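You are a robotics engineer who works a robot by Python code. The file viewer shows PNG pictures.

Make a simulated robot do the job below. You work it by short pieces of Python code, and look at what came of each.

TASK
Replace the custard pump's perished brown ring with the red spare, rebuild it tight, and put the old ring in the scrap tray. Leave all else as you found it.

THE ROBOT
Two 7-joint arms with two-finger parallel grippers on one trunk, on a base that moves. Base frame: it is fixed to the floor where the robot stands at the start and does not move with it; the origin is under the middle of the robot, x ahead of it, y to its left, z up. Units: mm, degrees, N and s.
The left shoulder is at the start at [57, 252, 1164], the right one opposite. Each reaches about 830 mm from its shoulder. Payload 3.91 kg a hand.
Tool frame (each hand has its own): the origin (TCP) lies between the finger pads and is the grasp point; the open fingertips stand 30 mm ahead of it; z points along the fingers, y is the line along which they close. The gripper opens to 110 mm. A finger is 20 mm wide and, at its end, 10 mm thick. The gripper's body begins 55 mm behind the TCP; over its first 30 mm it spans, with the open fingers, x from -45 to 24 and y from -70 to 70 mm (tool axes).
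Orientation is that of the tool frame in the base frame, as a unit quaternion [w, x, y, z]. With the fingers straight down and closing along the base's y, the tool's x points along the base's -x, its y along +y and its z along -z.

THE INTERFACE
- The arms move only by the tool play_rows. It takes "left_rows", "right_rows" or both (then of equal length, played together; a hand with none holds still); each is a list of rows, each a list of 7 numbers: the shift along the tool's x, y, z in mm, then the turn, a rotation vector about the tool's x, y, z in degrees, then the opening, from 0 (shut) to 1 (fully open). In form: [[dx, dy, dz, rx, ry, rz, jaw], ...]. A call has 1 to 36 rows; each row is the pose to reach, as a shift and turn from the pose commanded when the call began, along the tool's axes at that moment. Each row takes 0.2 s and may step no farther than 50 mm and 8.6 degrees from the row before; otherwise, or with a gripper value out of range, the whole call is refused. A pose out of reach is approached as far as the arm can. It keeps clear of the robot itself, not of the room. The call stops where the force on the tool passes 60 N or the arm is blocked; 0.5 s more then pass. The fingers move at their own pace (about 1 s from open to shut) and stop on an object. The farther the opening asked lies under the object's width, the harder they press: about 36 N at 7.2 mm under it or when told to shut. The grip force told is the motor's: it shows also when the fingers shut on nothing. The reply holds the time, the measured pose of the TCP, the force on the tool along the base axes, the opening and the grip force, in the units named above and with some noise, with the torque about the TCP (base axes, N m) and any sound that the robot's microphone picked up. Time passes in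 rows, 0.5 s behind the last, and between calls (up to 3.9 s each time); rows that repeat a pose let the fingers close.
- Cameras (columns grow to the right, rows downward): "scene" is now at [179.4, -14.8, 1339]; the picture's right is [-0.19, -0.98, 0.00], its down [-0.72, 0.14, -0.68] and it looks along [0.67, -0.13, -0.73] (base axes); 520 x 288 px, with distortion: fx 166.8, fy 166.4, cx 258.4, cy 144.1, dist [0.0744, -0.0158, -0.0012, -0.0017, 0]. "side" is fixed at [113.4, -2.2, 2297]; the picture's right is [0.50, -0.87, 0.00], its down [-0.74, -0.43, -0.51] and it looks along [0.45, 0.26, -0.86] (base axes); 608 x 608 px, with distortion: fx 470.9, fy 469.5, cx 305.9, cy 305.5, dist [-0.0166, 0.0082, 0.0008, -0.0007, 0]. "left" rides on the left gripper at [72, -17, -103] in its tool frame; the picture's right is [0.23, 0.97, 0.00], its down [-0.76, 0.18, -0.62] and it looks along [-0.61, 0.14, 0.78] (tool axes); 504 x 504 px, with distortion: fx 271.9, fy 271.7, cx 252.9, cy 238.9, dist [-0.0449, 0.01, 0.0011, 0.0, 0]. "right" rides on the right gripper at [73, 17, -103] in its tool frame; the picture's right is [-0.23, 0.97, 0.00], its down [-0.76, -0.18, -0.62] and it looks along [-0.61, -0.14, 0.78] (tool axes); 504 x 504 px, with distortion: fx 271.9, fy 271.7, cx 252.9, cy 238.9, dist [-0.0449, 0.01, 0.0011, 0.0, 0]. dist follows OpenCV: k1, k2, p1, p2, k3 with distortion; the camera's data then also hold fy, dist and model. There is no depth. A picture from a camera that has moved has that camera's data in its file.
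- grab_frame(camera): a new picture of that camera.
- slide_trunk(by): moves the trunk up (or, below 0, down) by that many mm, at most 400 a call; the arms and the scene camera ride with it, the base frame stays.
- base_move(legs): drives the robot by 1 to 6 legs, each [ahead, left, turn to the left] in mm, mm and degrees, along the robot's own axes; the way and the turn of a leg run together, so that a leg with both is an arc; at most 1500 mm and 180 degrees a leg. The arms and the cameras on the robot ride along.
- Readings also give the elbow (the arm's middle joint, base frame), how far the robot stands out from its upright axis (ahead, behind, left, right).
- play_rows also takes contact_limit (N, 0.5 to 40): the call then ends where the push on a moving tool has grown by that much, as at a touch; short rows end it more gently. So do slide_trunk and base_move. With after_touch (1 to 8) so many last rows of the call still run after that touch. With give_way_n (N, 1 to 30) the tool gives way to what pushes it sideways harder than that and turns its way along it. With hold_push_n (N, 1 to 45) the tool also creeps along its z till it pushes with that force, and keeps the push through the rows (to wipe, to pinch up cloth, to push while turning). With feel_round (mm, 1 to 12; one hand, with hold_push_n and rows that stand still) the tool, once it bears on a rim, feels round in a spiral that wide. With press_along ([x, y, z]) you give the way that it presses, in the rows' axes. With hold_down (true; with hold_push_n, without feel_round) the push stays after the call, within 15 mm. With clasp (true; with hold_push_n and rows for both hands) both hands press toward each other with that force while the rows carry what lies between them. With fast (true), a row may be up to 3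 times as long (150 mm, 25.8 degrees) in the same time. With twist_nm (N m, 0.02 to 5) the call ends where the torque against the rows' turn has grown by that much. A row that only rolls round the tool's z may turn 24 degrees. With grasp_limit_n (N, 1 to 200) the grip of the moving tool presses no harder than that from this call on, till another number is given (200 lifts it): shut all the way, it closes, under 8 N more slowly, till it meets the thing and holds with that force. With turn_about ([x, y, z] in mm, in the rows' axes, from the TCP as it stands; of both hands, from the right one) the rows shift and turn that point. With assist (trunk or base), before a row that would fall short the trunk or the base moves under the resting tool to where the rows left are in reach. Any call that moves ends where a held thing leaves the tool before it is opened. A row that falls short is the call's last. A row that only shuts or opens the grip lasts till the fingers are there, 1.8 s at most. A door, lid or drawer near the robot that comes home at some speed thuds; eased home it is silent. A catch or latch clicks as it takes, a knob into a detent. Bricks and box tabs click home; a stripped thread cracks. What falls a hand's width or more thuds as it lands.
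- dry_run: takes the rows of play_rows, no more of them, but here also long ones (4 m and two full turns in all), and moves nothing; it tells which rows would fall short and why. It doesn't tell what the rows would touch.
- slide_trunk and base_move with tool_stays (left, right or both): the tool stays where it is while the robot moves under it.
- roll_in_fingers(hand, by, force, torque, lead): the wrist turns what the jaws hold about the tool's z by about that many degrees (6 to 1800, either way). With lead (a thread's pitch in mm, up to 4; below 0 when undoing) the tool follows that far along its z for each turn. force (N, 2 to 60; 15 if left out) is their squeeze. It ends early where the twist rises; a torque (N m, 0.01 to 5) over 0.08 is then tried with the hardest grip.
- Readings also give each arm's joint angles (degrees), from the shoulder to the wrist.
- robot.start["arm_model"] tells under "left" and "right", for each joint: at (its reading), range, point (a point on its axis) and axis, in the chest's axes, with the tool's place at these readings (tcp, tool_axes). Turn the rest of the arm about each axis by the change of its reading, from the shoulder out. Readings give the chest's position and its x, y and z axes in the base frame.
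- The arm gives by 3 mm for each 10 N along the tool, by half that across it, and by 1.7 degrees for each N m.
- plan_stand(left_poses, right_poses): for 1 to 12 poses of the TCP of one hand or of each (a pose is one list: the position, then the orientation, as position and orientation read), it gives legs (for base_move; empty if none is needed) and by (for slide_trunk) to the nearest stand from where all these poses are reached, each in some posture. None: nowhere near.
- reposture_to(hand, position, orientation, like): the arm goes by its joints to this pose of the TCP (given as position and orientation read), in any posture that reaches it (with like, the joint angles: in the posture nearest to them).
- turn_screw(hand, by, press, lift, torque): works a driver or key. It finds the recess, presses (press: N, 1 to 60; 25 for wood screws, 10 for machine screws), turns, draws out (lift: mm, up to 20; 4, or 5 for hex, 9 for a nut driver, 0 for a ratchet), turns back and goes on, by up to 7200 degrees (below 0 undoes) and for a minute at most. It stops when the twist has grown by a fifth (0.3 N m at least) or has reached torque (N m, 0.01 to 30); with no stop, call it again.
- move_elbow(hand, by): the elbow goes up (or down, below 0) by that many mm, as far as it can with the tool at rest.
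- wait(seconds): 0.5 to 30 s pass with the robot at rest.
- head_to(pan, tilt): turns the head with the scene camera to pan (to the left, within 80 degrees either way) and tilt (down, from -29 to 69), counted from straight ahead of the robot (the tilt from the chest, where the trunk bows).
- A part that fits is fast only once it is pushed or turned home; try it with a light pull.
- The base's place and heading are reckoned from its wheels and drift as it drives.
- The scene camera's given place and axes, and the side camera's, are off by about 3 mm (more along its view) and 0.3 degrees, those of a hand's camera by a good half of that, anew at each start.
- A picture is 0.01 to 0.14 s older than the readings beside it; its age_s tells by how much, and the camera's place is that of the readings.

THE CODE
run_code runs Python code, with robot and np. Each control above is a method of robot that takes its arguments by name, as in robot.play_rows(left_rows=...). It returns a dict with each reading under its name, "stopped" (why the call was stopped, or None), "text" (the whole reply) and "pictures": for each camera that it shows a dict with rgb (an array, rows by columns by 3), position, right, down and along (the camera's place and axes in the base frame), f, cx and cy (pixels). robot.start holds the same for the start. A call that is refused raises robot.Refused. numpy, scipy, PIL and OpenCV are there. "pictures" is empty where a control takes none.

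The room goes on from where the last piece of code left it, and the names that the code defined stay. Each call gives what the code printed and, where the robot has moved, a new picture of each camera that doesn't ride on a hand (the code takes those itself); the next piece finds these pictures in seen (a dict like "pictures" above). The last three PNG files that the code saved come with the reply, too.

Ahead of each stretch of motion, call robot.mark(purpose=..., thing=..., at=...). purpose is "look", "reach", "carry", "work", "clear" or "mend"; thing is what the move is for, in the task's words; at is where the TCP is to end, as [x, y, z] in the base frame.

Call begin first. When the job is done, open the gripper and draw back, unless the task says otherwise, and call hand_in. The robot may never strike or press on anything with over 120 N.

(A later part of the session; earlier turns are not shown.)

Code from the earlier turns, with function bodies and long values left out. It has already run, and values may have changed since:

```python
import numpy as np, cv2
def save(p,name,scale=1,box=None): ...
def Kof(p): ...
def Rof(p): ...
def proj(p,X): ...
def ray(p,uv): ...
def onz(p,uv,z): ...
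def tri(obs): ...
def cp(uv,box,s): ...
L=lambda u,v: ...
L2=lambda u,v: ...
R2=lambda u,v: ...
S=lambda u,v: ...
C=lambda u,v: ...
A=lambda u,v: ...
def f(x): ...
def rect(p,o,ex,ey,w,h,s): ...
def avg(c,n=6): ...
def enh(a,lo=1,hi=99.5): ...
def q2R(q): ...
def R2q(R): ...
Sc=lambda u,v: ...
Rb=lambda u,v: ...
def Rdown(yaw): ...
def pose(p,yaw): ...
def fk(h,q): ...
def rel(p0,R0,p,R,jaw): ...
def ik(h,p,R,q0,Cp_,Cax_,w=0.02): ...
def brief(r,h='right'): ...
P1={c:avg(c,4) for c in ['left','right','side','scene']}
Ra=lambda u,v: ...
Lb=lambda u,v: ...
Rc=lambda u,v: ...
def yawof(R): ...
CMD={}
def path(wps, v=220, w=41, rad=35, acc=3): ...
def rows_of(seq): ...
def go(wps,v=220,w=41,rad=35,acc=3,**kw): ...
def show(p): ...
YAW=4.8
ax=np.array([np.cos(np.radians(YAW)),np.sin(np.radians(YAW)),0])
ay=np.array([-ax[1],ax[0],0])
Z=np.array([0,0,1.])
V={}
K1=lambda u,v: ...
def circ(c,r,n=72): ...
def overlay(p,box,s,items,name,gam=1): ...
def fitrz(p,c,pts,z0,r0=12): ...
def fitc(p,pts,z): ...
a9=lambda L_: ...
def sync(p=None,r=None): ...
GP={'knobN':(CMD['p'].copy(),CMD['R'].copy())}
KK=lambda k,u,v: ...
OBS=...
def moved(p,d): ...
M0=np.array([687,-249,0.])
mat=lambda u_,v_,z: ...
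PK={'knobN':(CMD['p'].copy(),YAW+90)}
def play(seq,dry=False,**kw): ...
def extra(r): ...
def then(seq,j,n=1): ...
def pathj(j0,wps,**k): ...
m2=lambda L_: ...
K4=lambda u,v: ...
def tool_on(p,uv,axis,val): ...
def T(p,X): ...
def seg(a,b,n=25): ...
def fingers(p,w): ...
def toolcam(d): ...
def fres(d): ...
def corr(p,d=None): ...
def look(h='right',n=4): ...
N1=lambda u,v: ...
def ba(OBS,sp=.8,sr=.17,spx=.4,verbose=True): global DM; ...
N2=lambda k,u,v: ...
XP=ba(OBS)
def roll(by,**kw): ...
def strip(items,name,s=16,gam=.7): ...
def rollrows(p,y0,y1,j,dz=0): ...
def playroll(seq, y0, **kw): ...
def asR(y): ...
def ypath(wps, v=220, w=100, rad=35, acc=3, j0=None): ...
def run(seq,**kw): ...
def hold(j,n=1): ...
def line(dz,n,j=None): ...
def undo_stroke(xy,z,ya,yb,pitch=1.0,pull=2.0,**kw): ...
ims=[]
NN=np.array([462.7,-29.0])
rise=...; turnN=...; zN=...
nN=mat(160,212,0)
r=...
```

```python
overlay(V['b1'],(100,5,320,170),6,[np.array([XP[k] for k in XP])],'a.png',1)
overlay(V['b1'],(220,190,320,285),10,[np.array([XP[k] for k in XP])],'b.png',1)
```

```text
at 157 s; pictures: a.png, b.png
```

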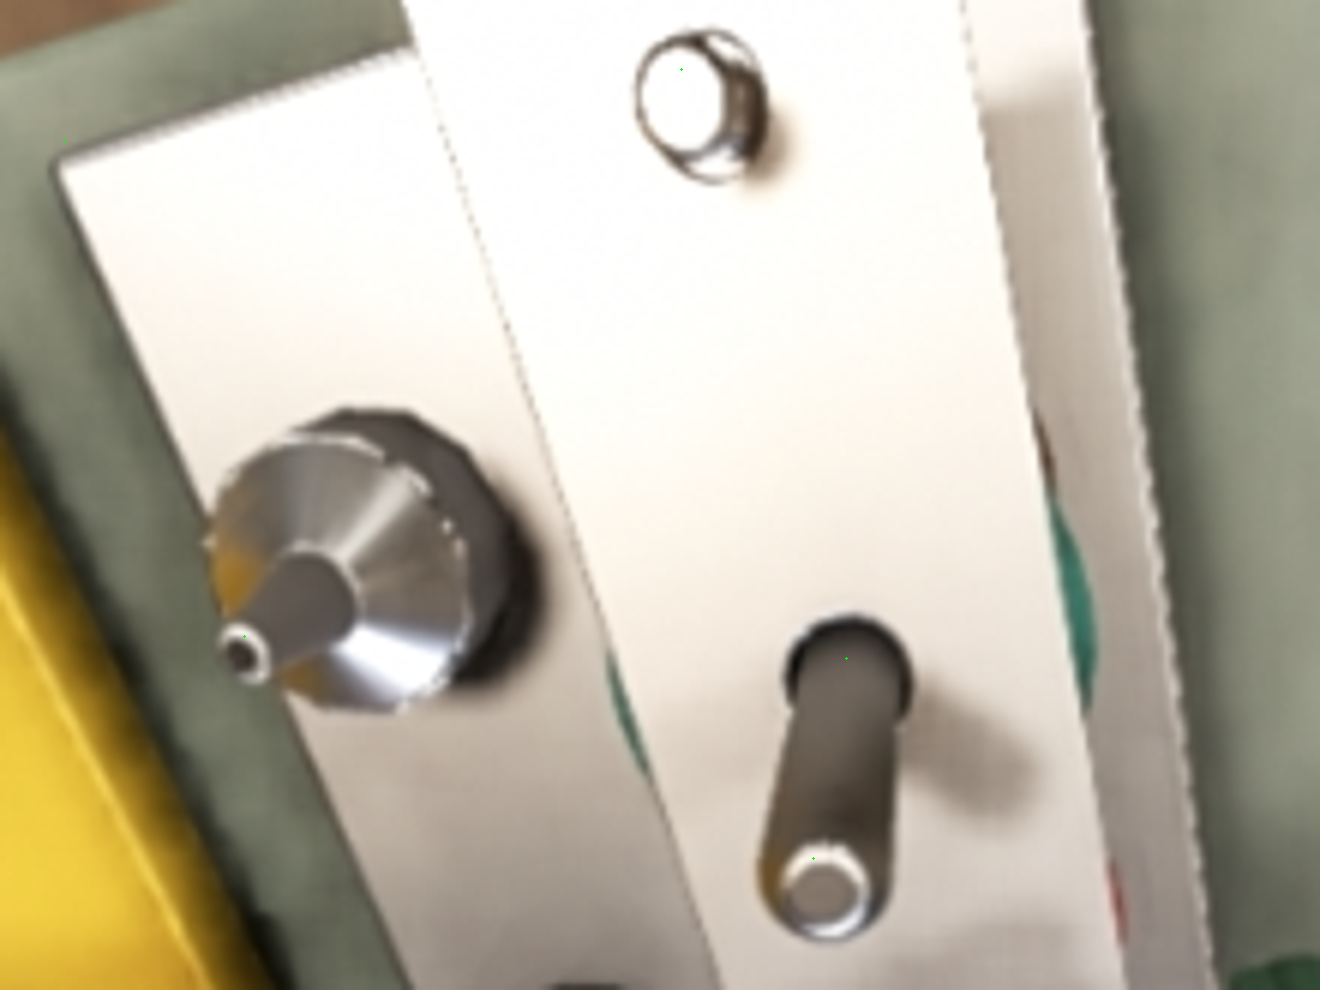

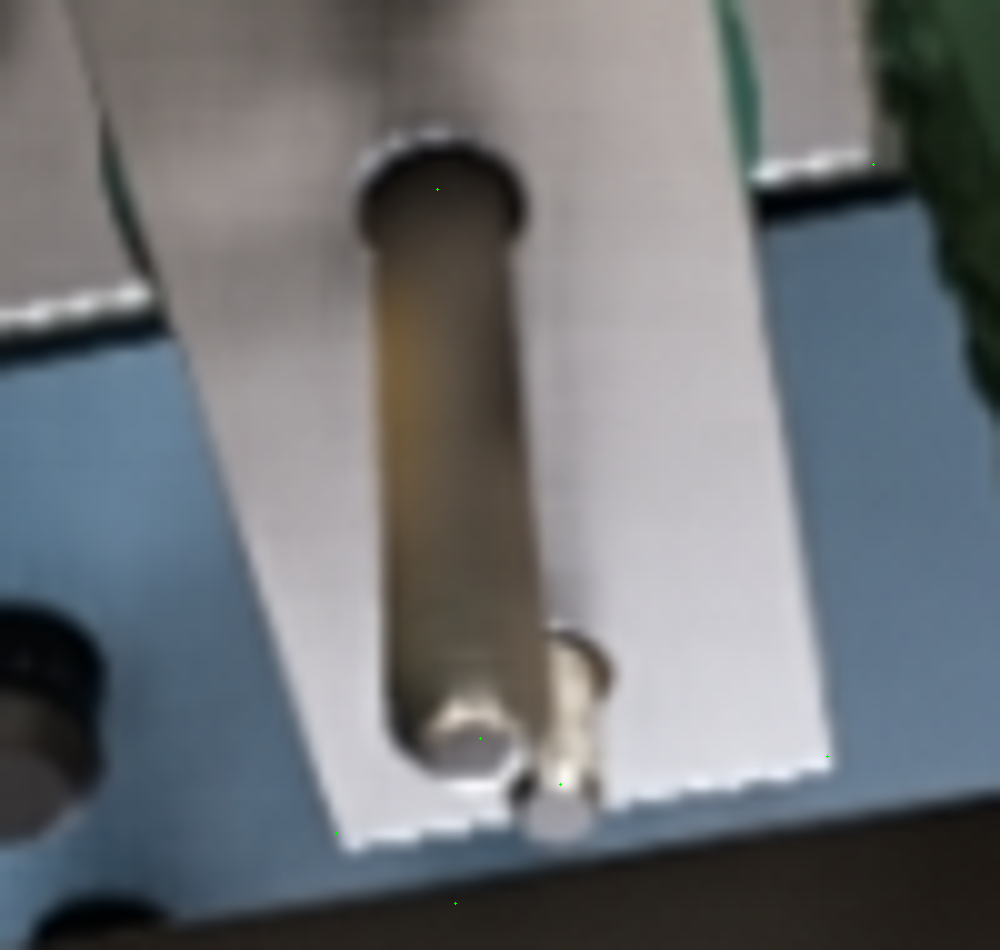

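```python
Ba=lambda u,v:(V['b1'],cp((u,v),(100,5),6));Bb=lambda u,v:(V['b1'],cp((u,v),(220,190),10))
O1=lambda u,v:(V['o1'],cp((u,v),(0,0),2));O2=lambda u,v:(V['o2'],cp((u,v),(0,0),2))
OBS['nozN']+=[Ba(243,654),O1(702,148),O2(437,51)]
OBS['bNR']+=[Ba(55,163),O1(731,244),O2(627,7)]
OBS['holeN']+=[Ba(849,678),O1(432,214),O2(337,346)]
OBS['holeF']+=[Bb(442,208)]
OBS['plFR']+=[Bb(343,851)];OBS['plFL']+=[Bb(832,770)]
OBS['rodtopN']+=[Ba(824,890),O1(391,304),O2(265,472)]
OBS['bFL']+=[Bb(873,157)]
OBS['nutN']+=[(V['o1'],cp((553,592),(170,120),7))]
OBS['studN']=[Ba(682,98),(V['o1'],cp((552,610),(170,120),7))]
OBS['studF']=[Bb(558,812),N2('n2',572,592),N2('n3',572,592),N1(842,762)]
XP=ba(OBS,sp=1.0,sr=.2)
```

```text
rms 0.64 mount [-1.06  0.75  0.95 -0.09  0.04 -0.16  0.68  9.88 -0.01]
nutN [ 462.6  -29.9 1002.4]
nutF [ 621.3  -16.2 1002.7]
plNR [448.3 -52.4 986.4]
plFR [638.6 -36.3 988.3]
plNL [445.6 -10.1 989.4]
nozN [503.4 -96.2 957.6]
nozF [592.4 -88.7 957.8]
bFR [ 648.6 -109.8  889.1]
bNR [ 452.  -127.2  888.2]
holeF [574.5 -20.  988.3]
holeN [509.2 -25.8 987.2]
knobF [ 574.4  -20.7 1058.4]
rodtopN [ 509.2  -25.6 1044.3]
plFL [635.    6.5 988.3]
rodtopF [ 575.1  -19.4 1045.1]
bFL [637.4  25.4 887.9]
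studN [ 462.7  -30.  1004.2]
studF [ 621.4  -16.  1003.5]
['P1'] [ 570.  -222.5 1177.7] [-0.51  0.75  0.06  0.06  0.05  0.05]
[] [ 297.8 -250.3 1285.4] [-0.4   0.4   1.18 -0.06 -0.11  0.14]
['k1'] [ 509.4  -23.4 1102.2] [-0.6  -0.08 -0.39 -0.08 -0.02 -0.01]
['k2'] [ 511.1  -27.1 1066. ] [ 0.41 -0.72  0.94 -0.12 -0.1  -0.01]
['k3'] [ 513.5  -26.1 1105.4] [ 0.7   0.07 -0.12  0.11  0.1  -0.09]
['k5'] [ 574.1  -19.2 1064.1] [ 0.68 -0.43  0.16  0.03 -0.09  0.  ]
['k6'] [ 574.8  -19.4 1096.9] [ 0.33 -0.33 -0.65 -0.03 -0.12  0.04]
['k7'] [ 575.3  -20.5 1108.9] [ 0.08  0.53  0.27 -0.03 -0.02  0.01]
['k4'] [ 576.1  -20.2 1104.1] [ 0.85 -0.27 -0.13  0.09  0.09  0.08]
['o1'] [ 462.1  -31.6 1021.7] [ 1.23  1.08  0.9  -0.01 -0.05  0.18]
['n1'] [ 622.1  -14.8 1052.6] [ 0.43 -0.04  0.41 -0.05  0.04 -0.02]
['n2'] [ 623.   -16.  1021.1] [-0.62  0.62 -0.08  0.04  0.08 -0.01]
['n3'] [ 623.4  -15.9 1020.5] [-0.9  -0.7  -0.58 -0.05  0.04 -0.04]
['b1'] [ 541.7  -24.  1053. ] [-1.48 -0.52 -0.55  0.12 -0.01 -0.03]
['o2'] [ 462.7  -30.1 1023.3] [-0.62  0.05 -0.43  0.08 -0.06 -0.08]
at 157 s; pictures: none, as the robot has not moved
```

```python
r=run(then(ypath([([541.9,-22.0,1006.5],YAW,52)],v=120),0))
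V['b2']=r['c'];GP['bridge']=(CMD['p'].copy(),r['m'].copy())
save(V['b2'],'a.png',2)
if 38<r['right_grip_width']<45 and np.linalg.norm(r['right_contact_force'])<10:
    robot.mark(purpose="carry",thing="bridge",at=[541.9,-22,1082])
    r=run(line(76,10),contact_limit=8)
    V['b3']=r['c'];save(V['b3'],'r.png',2)
    save(avg('scene'),'c.png',10,(220,60,320,170))
```

```text
t 159.6 | m [ 544.   -21.9 1007.4] m-cmd [2.1 0.1 0.9] yaw 5.1/4.8 tilt [-0.35  0.01] F [-1.2, -0.9, 0.5] T [0.04, 0.03, 0.0] w 43.3 g 36.0 j7 -40.7
t 163.0 | m [ 545.1  -22.5 1081.8] m-cmd [ 3.2 -0.5 -0.7] yaw 5.2/4.8 tilt [-0.37  0.09] F [0.2, 0.2, -1.6] T [-0.01, -0.01, 0.0] w 43.3 g 35.7 j7 -41.6
at 163 s; pictures: scene, side, a.png, r.png, c.png
```

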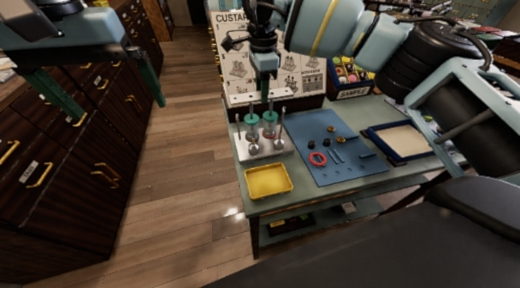

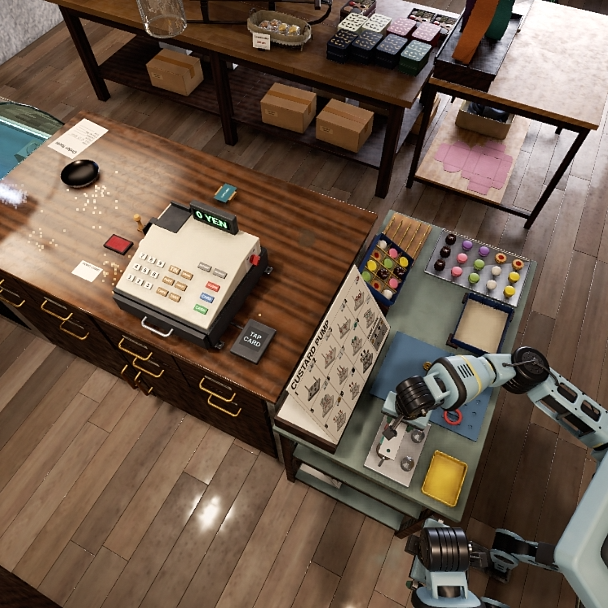

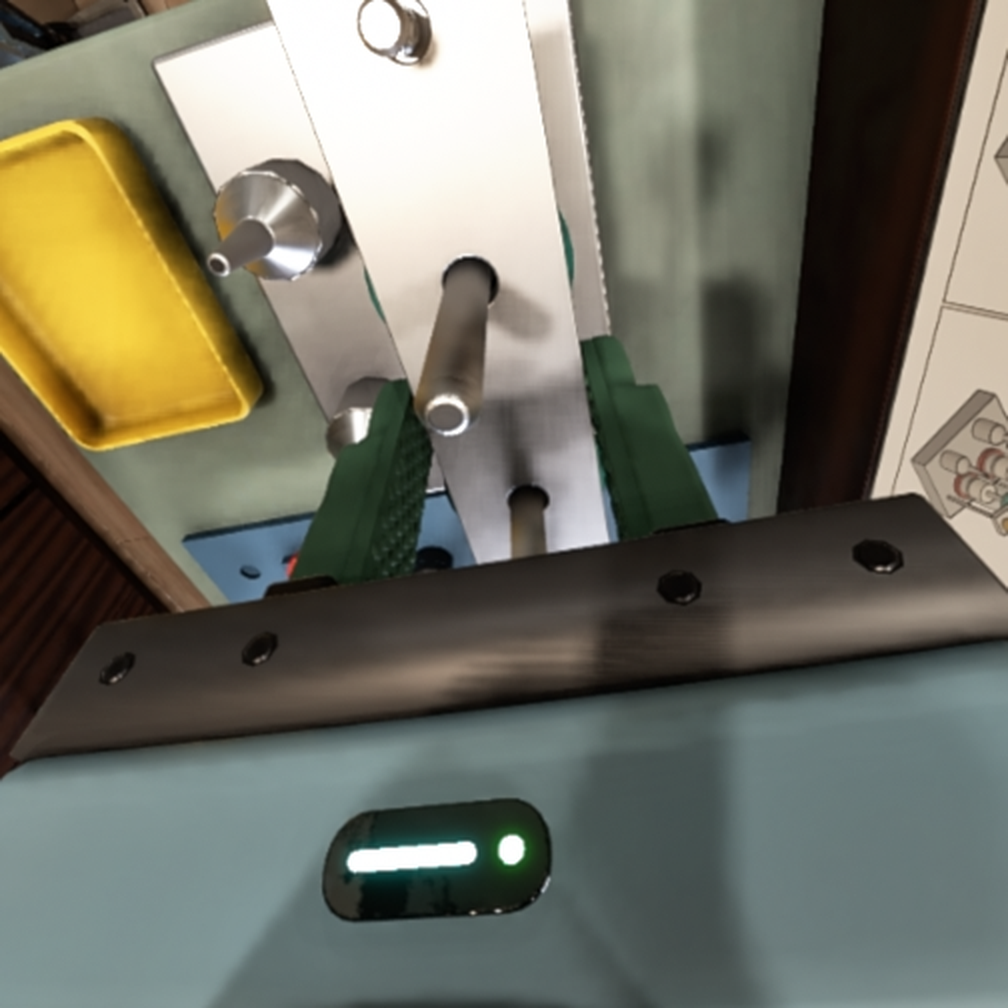

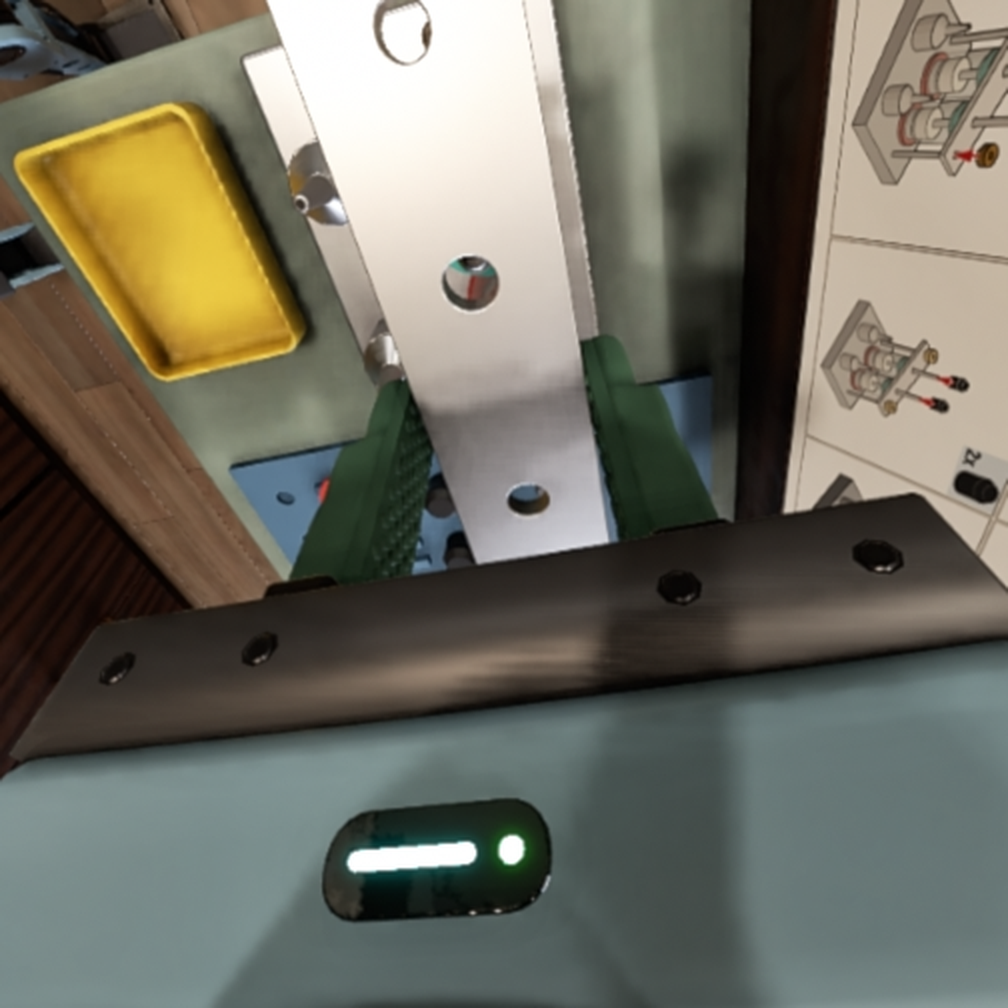

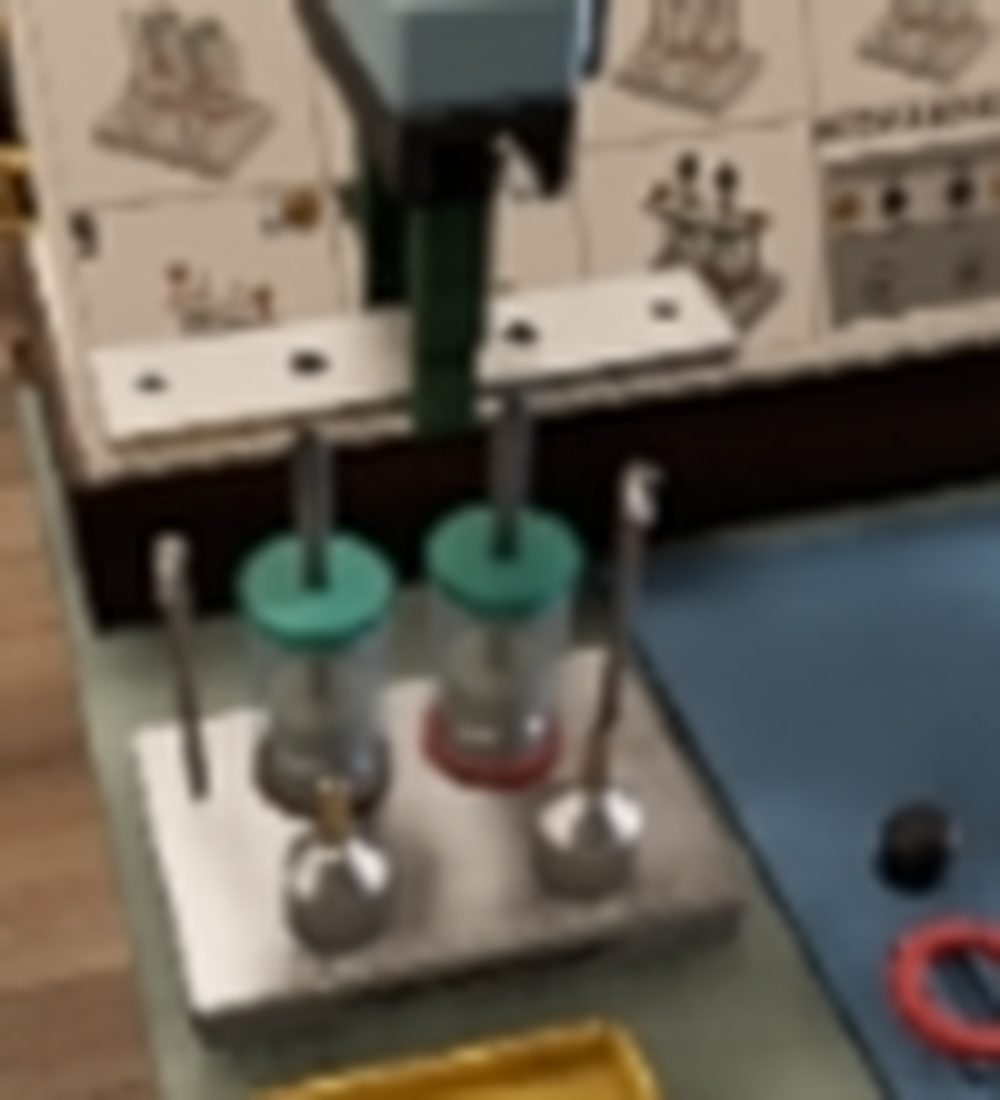

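```python
Pf=V['P1']['fit'];Rcf=lambda u,v:(Pf,cp((u,v),(0,75),7));H2=lambda k,u,v:(V[k],cp((u,v),(0,0),2))
tomat=lambda X:np.array([(X-M0)@ax,(X-M0)@ay,X[2]]).round(1)
print('ribA near end',tri([Rcf(472,565),H2('m2',246,511),H2('m3',84,549),H2('m1',84,504)]))
print('ring rib 2 far end',tri([Rcf(850,730),H2('m2',324,261),H2('m3',102,330),H2('m1',209,349)]))
print('ring rib 1 far end',tri([Rcf(940,712),H2('m2',283,158),H2('m1',284,331)]))
print('ring rib 1 near end',tri([Rcf(828,470),H2('m2',50,226),H2('m1',144,52)]))
print('ring rib 2 near end',tri([Rcf(733,487),H2('m2',110,316),H2('m1',47,86)]))
for n,uv in [('A1',(472,565)),('A2',(228,612)),('B1',(680,905)),('B2',(462,945))]: X=onz(*Rcf(*uv),876);print(n,X.round(1),tomat(X))
for uv in [(103,520),(450,1015),(375,905)]: X=onz(*Rcf(*uv),866);print('foot',tomat(X))
```

```text
ribA near end (array([ 817.5, -118.2,  921.9]), array([ 27.6,  39.8,  31.8, -23.4, -16.2, -10.8, -38. , -10.8]))
ring rib 2 far end (array([ 793.4, -120.8,  875. ]), array([-0.1, -0.7, -1.1,  0. ,  0.7,  0.3,  0.5,  0.6]))
ring rib 1 far end (array([ 772. , -122.3,  874.4]), array([-0.6, -0.3, -0.2,  0.5,  0.8,  0.2]))
ring rib 1 near end (array([ 777. , -181.1,  874.2]), array([-1.2, -1.4, -0.5,  0.9,  0.9,  0.4]))
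ring rib 2 near end (array([ 799.2, -179.4,  874.4]), array([-1.3, -1.2, -0.7,  1.2,  1.1,  0.3]))
A1 [ 862.9 -167.2  876. ] [182.1  66.8 876. ]
A2 [ 924.8 -162.5  876. ] [244.2  66.3 876. ]
B1 [854.2 -78.1 876. ] [180.9 156.3 876. ]
B2 [915.8 -72.2 876. ] [242.8 157.1 876. ]
foot [267.6  43.9 866. ]
foot [268.3 181.4 866. ]
foot [267.4 146.7 866. ]
at 163 s; pictures: none, as the robot has not moved
```

```python
bR=mat(214,111.5,0)
robot.mark(purpose="carry",thing="bridge",at=list(bR+Z*900))
seq=ypath([([600,-30,1095],-8,0),([850,-110,1070],-72,0),(bR+Z*980,YAW-90,0),(bR+Z*906,YAW-90,0)],rad=[30,60,35],v=200,acc=4)
run(seq,dry=True)
r=run(seq)
r=run(line(-10,5),contact_limit=3)
V['m4']=r['c'];save(V['m4'],'r.png',2);PK['bridge']=(r['m'].copy(),YAW-90,CMD['p'].copy())
```

```text
17 every row is in reach
t 166.7 | m [ 894.3 -118.1  907.7] m-cmd [3.4 1.9 1.7] yaw -85.0/-85.2 tilt [0.09 0.15] F [0.0, 0.5, 1.2] T [0.18, -0.07, -0.01] w 43.3 g 35.6 j7 21.2
t 167.7 | m [ 894.2 -118.5  907.6] m-cmd [3.3 1.5 1.6] yaw -85.0/-85.2 tilt [0.11 0.21] F [-1.0, -0.3, 0.8] T [-0.01, 0.0, 0.01] w 43.3 g 36.2 j7 21.2
   > stopped in row 2 (right hand): the force on the tool changed by as much as was asked; the commanded pose now lies on the row's line, as far along as the tool got
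at 168 s; pictures: scene, side, r.png
```

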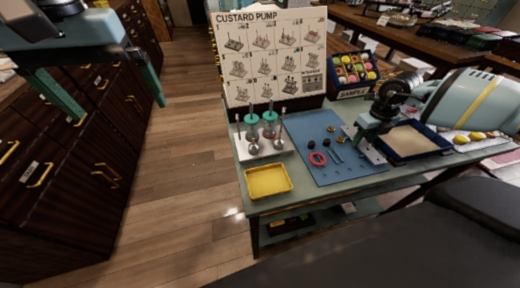

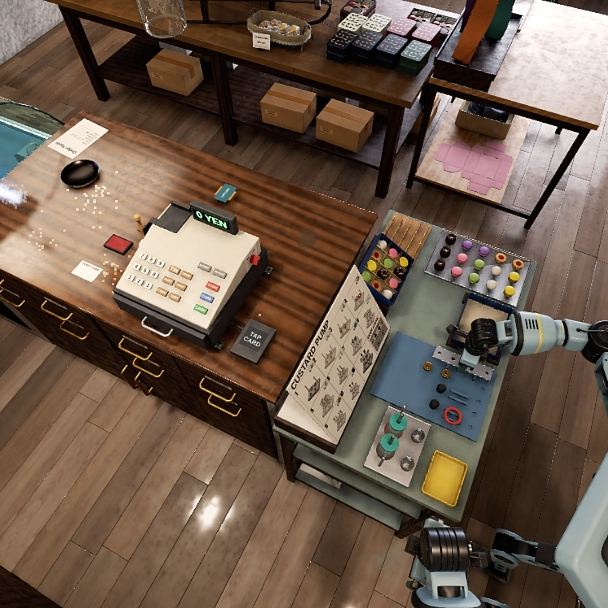

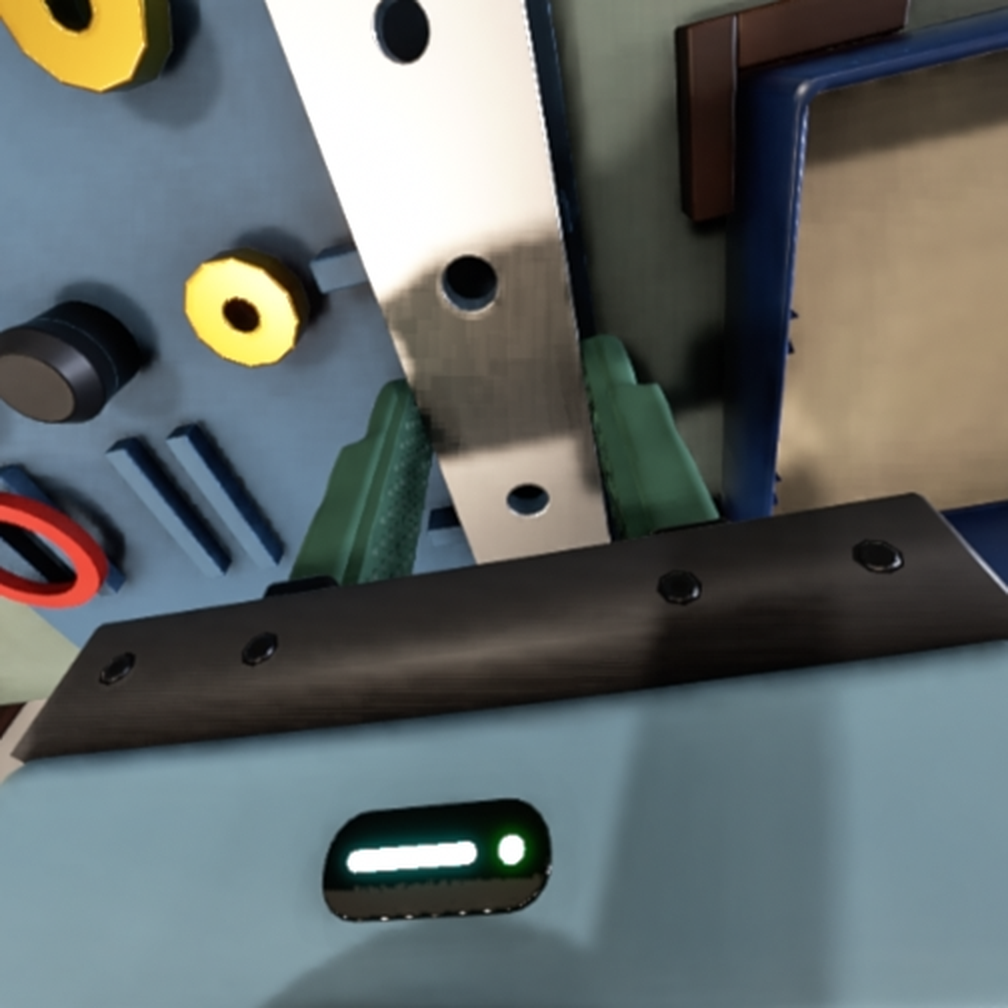

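```python
print('ribA',tri([Rcf(472,565),H2('m2',246,511),H2('m3',84,549)]))
print('ribB',tri([Rcf(680,905),H2('m2',528,464),H2('m3',330,508),H2('m1',84,504),H2('m4',316,277)]))
print('bridge hole in tool', [tool_on(V['m4'],cp((470,283),(0,0),2),2,z).round(1) for z in (18,20,22)],[tool_on(V['m4'],cp((528,499),(0,0),2),2,z).round(1) for z in (18,20,22)],[tool_on(V['m4'],cp((402,29),(0,0),2),2,z).round(1) for z in (18,20,22)])
save(avg('scene'),'c.png',12,(320,110,410,185))
```

```text
ribA (array([ 860.7, -167.8,  880.3]), array([-0.4,  0.5, -0.5, -0.2,  0.4, -0. ]))
ribB (array([854.5, -80.6, 880. ]), array([-1.8,  0. , -1.6,  0.4, -0.1,  0. ,  0.6,  0.3, -0.3, -1.1]))
bridge hole in tool [array([34.6,  0.4, 18. ]), array([34. ,  0.2, 20. ]), array([33.3, -0.1, 22. ])] [array([-30. ,   0.3,  18. ]), array([-31.7,  -0. ,  20. ]), array([-33.4,  -0.3,  22. ])] [array([80.4,  0.6, 18. ]), array([80.5,  0.4, 20. ]), array([80.7,  0.1, 22. ])]
at 168 s; pictures: c.png
```

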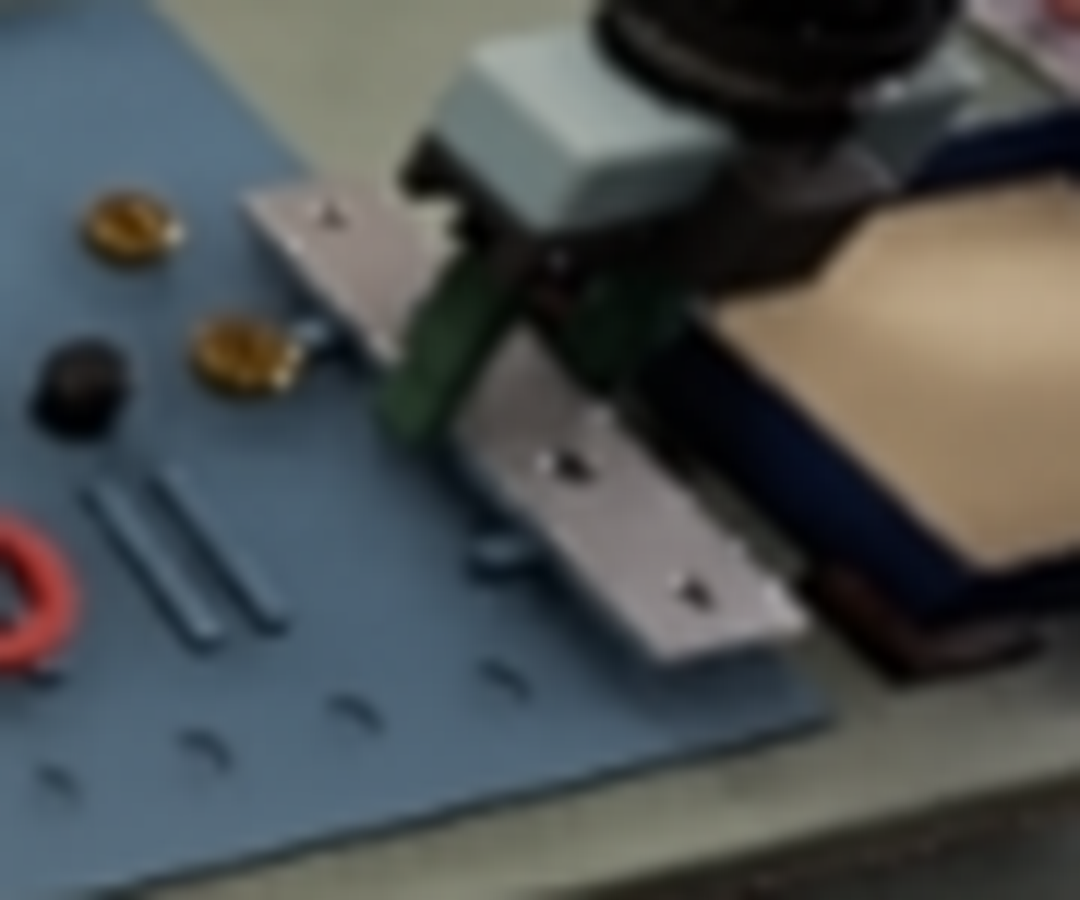

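```python
RN=np.array([509.3,-25.8])
robot.mark(purpose="reach",thing="left piston",at=[*RN,1035])
CMD['p'][2]=905.5
seq=hold(56)+ypath([(bR+Z*985,YAW-88,56),([760,-70,1095],-50,40),([RN[0]-1.5,RN[1],1098],YAW,30),([RN[0]-1.5,RN[1],1080],YAW,30)],j0=56,rad=[40,70,8])
r=run(seq);V['p1']=r['c'];save(V['p1'],'r.png',2)
Lp=look('left',6);Lp['isleft']=1;V['L_nobridge']=Lp;overlay(Lp,(0,80,130,215),8,[],'l.png',.8)
```

```text
t 171.7 | m [ 510.2  -25.2 1083.5] m-cmd [2.4 0.6 3.5] yaw 5.1/4.8 tilt [-0.1   0.13] F [-0.4, 0.5, 0.6] T [0.0, 0.0, -0.01] w 30.6 g 0.0 j7 -39.7
at 172 s; pictures: scene, side, r.png, l.png
```

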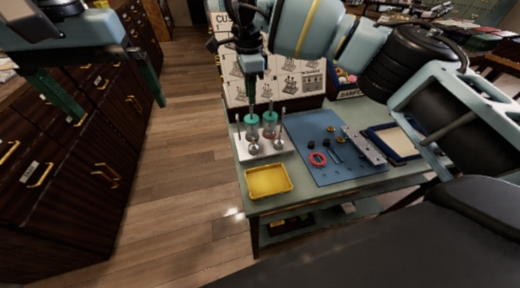

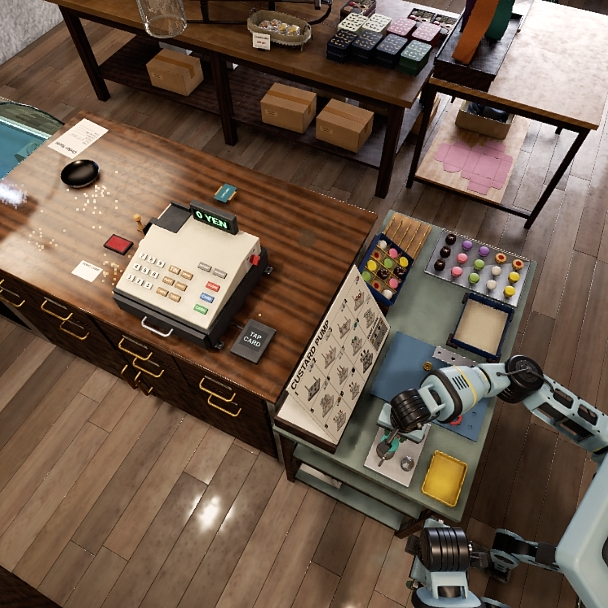

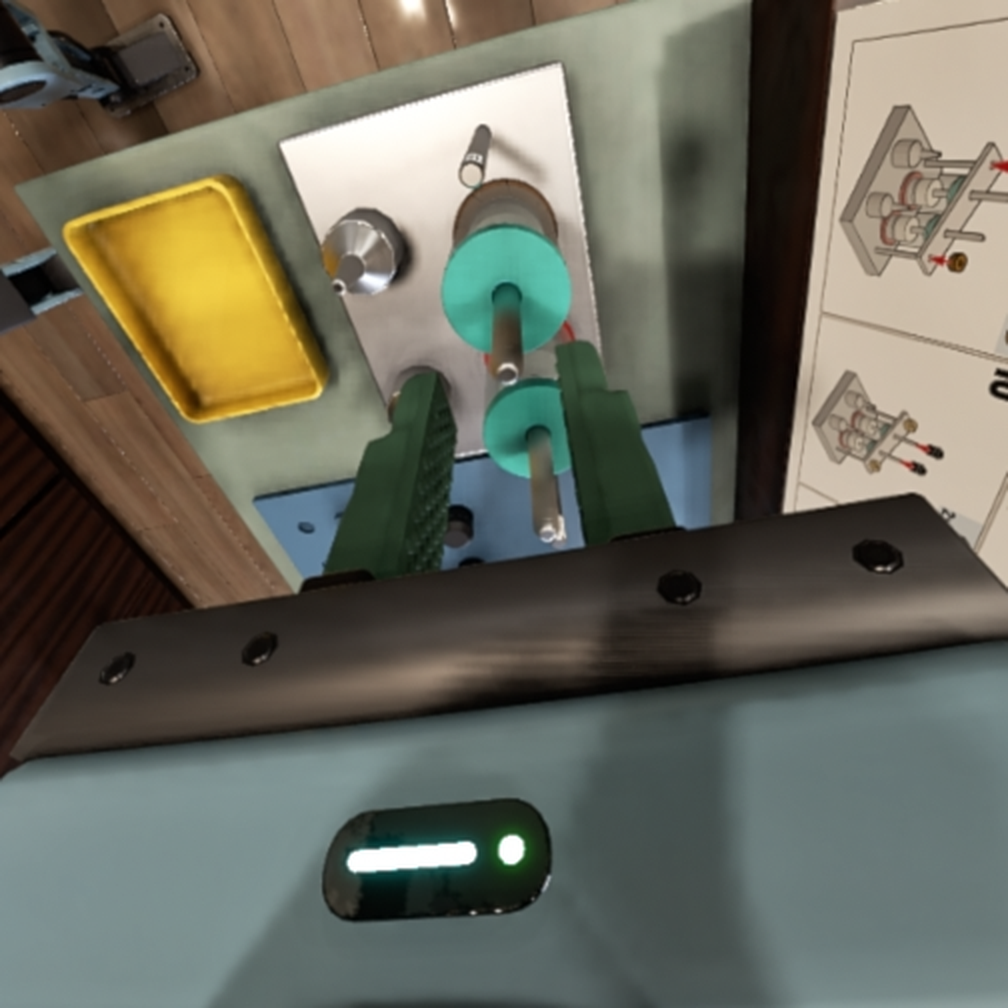

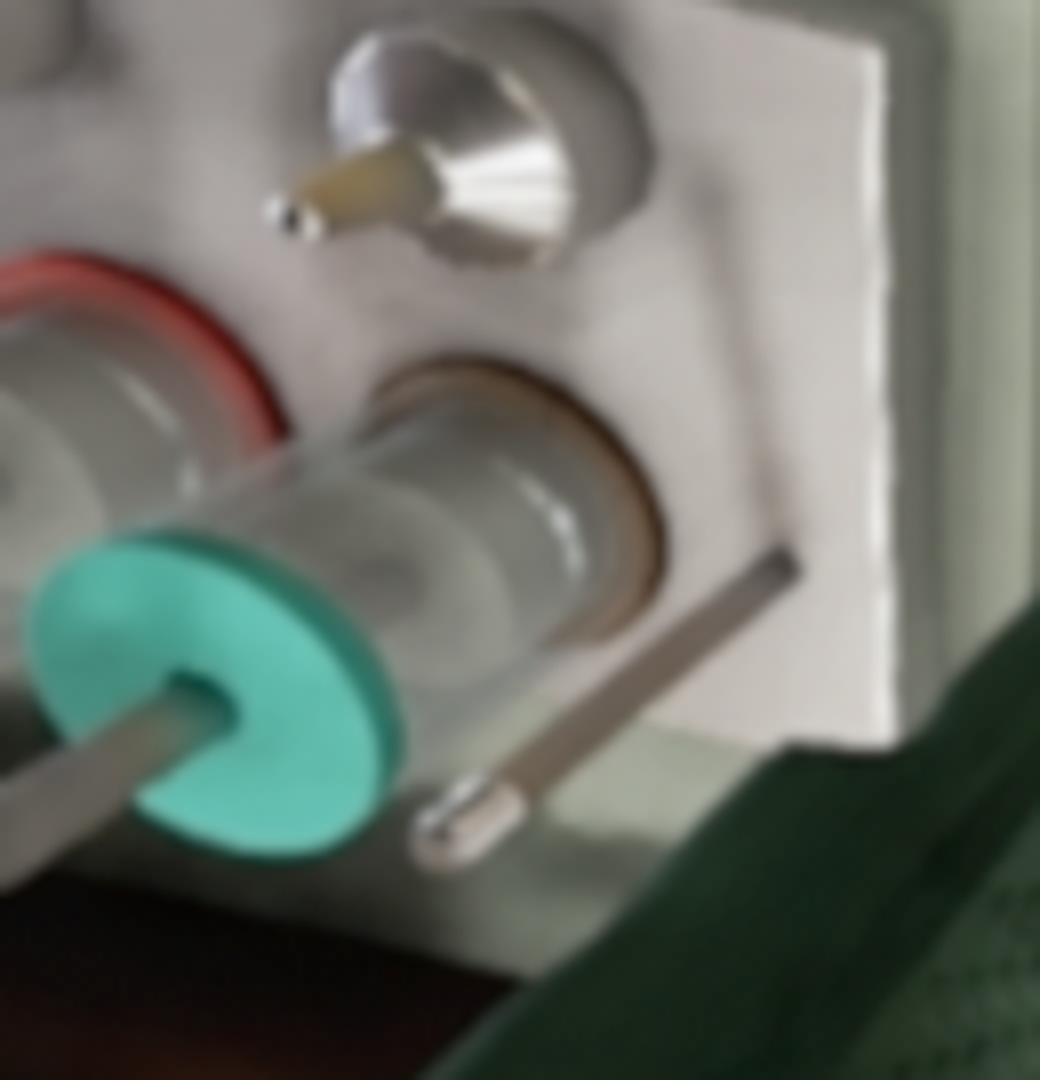

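```python
overlay(V['p1'],(130,20,310,200),7,[],'a.png',.9)
Lf=P1['left']['fit']
def lookL(n=6):
    p=avg('left',n);q=dict(Lf);q['rgb']=p['rgb'];q['isleft']=1;return q
V['L_nobridge']=lookL()
```

```text
at 172 s; pictures: a.png
```

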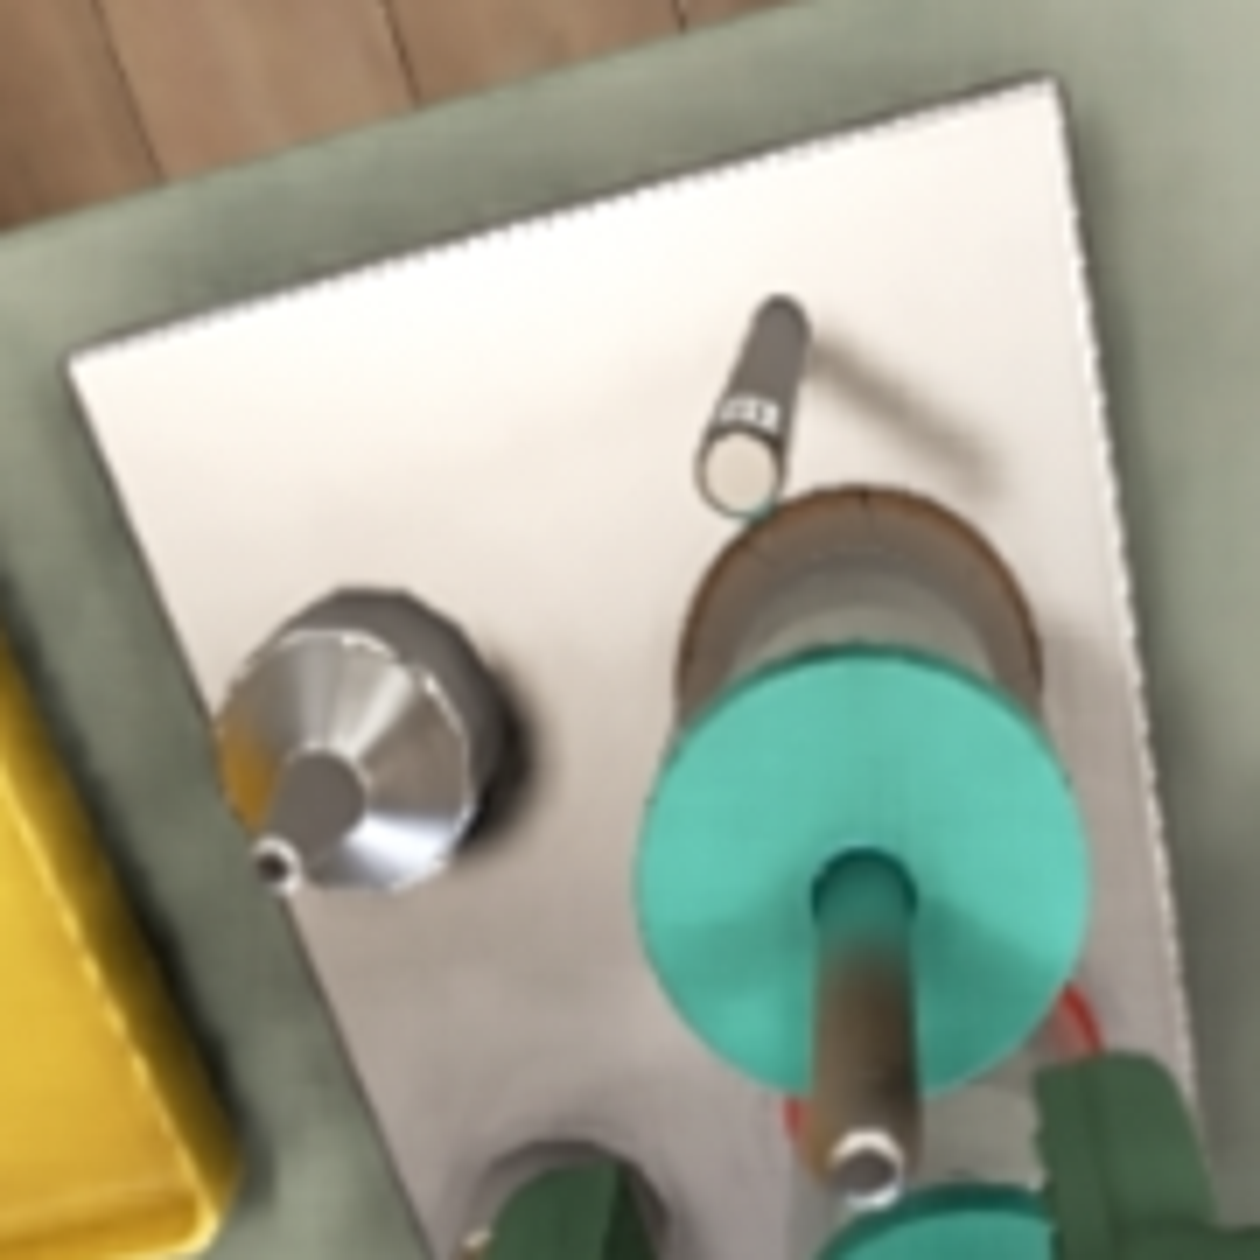

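```python
Pa=lambda u,v:(V['p1'],cp((u,v),(130,20),7));Ll=lambda u,v:(P1['left'],cp((u,v),(0,80),8))
OBS['nozN']+=[Pa(275,866)];OBS['bNR']+=[Pa(66,360)];OBS['studN']+=[Pa(740,474),Ll(438,845)]
OBS['bNL']=[Pa(1055,74),Ll(897,752)]
OBS['footN']=[Pa(781,322),Ll(780,565),(V['P1'],Ra(995,522)[1])]
OBS['capN']=[Pa(864,898),Ll(200,710)]
XP=ba(OBS,sp=1.0,sr=.2,verbose=False)
f=V['p1']['fit'];print('true TCP',f['tp'].round(1),CMD['p'])
Lf=P1['left']['fit']
pa=lambda L_:[cp(uv,(130,20),7) for uv in L_];ll=lambda L_:[cp(uv,(0,80),8) for uv in L_]
print('cap',fitc(f,pa([(864,660),(635,870),(1091,870),(780,1085),(950,1085),(700,720),(1030,720)]),981.5),fitc(Lf,ll([(28,630),(130,541),(385,765),(280,857),(300,610),(150,810)]),981.5))
print('cap hole',fitc(f,pa([(864,846),(810,900),(918,900)]),981.5))
print('ring',fitc(f,pa([(864,485),(678,680),(1045,680),(730,540),(990,535)]),894),fitc(Lf,ll([(470,356),(668,540),(600,415),(390,385),(610,640)]),888.5))
print('rodtop',onz(f,Pa(867,1168)[1],1044.3).round(1))
print('piston top',fitrz(Lf,np.array([509.3,-25.8]),ll([(355,475),(510,620),(455,520),(450,690)]),935,19))
print('cap bottom',fitrz(Lf,np.array([509.3,-25.8]),ll([(170,528),(402,745),(320,600)]),975,25))
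```

```text
rms 0.66 mount [-1.07  0.85  1.18 -0.06  0.01 -0.11  0.63  9.87  0.03]
nutN [ 462.8  -29.7 1002.6]
nutF [ 621.3  -16.2 1002.8]
plNR [448.5 -52.1 986.5]
plFR [638.6 -36.3 988.5]
plNL [445.9  -9.9 989.5]
nozN [503.4 -95.9 957.8]
nozF [592.4 -88.5 958. ]
bFR [ 648.5 -109.6  889.5]
bNR [ 452.3 -126.8  888.4]
holeF [574.5 -19.9 988.4]
holeN [509.4 -25.6 987.3]
knobF [ 574.4  -20.6 1058.4]
rodtopN [ 509.3  -25.4 1044.1]
plFL [635.    6.5 988.5]
rodtopF [ 575.1  -19.3 1045.3]
bFL [637.4  25.3 888.5]
studN [ 462.8  -29.8 1004. ]
studF [ 621.4  -16.  1003.7]
bNL [440.9   8.7 882.6]
footN [462.5 -29.9 891.4]
capN [508.4 -25.4 983. ]
true TCP [ 509.6  -26.3 1082.8] [ 507.8  -25.8 1080. ]
cap (array([508.5 , -25.44,  24.56]), np.float64(0.56)) (array([507.73, -25.65,  25.65]), np.float64(0.55))
cap hole (array([509.19, -25.51,   5.86]), np.float64(0.0))
ring (array([509.11, -25.79,  26.66]), np.float64(0.24)) (array([510.7 , -22.59,  27.09]), np.float64(0.36))
rodtop [ 508.8  -25.2 1044.3]
piston top (array([ 19.5, 933.1]), array([-1.04,  0.59,  0.26,  0.19]))
cap bottom (array([ 25.1, 974.9]), array([-0.39,  0.47, -0.09]))
at 172 s; pictures: none, as the robot has not moved
```

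```python
CMD['p']=CMD['p']+np.array([1.7,-0.2,2.3])
RN=np.array([509.0,-25.3])
r=run(then(ypath([([*RN,1035],YAW,20)],v=140),0));V['p2']=r['c'];GP['piston']=(CMD['p'].copy(),r['m'].copy())
if 6<r['right_grip_width']<12:
    robot.mark(purpose="carry",thing="left piston with its cap",at=[*RN,1085])
    r=run(line(48,8),contact_limit=6);V['p3']=r['c']
    V['Lp3']=lookL();overlay(V['Lp3'],(0,80,130,215),7,[],'l.png',.8)
    save(V['p3'],'r.png',3,(100,0,400,300));save(avg('scene'),'c.png',10,(220,60,320,170))
```

```text
t 173.4 | m [ 507.9  -24.8 1034.2] m-cmd [-1.1  0.5 -0.8] yaw 5.2/4.8 tilt [-0.15 -0.07] F [0.1, -0.1, 0.0] T [0.02, -0.01, -0.02] w 9.3 g 36.0 j7 -38.8
t 175.7 | m [ 508.5  -25.1 1084.2] m-cmd [-0.5  0.2  1.2] yaw 5.1/4.8 tilt [-0.2   0.01] F [-1.2, -0.7, -1.7] T [0.01, 0.0, 0.02] w 9.2 g 36.1 j7 -40.0
at 176 s; pictures: scene, side, l.png, r.png, c.png
```

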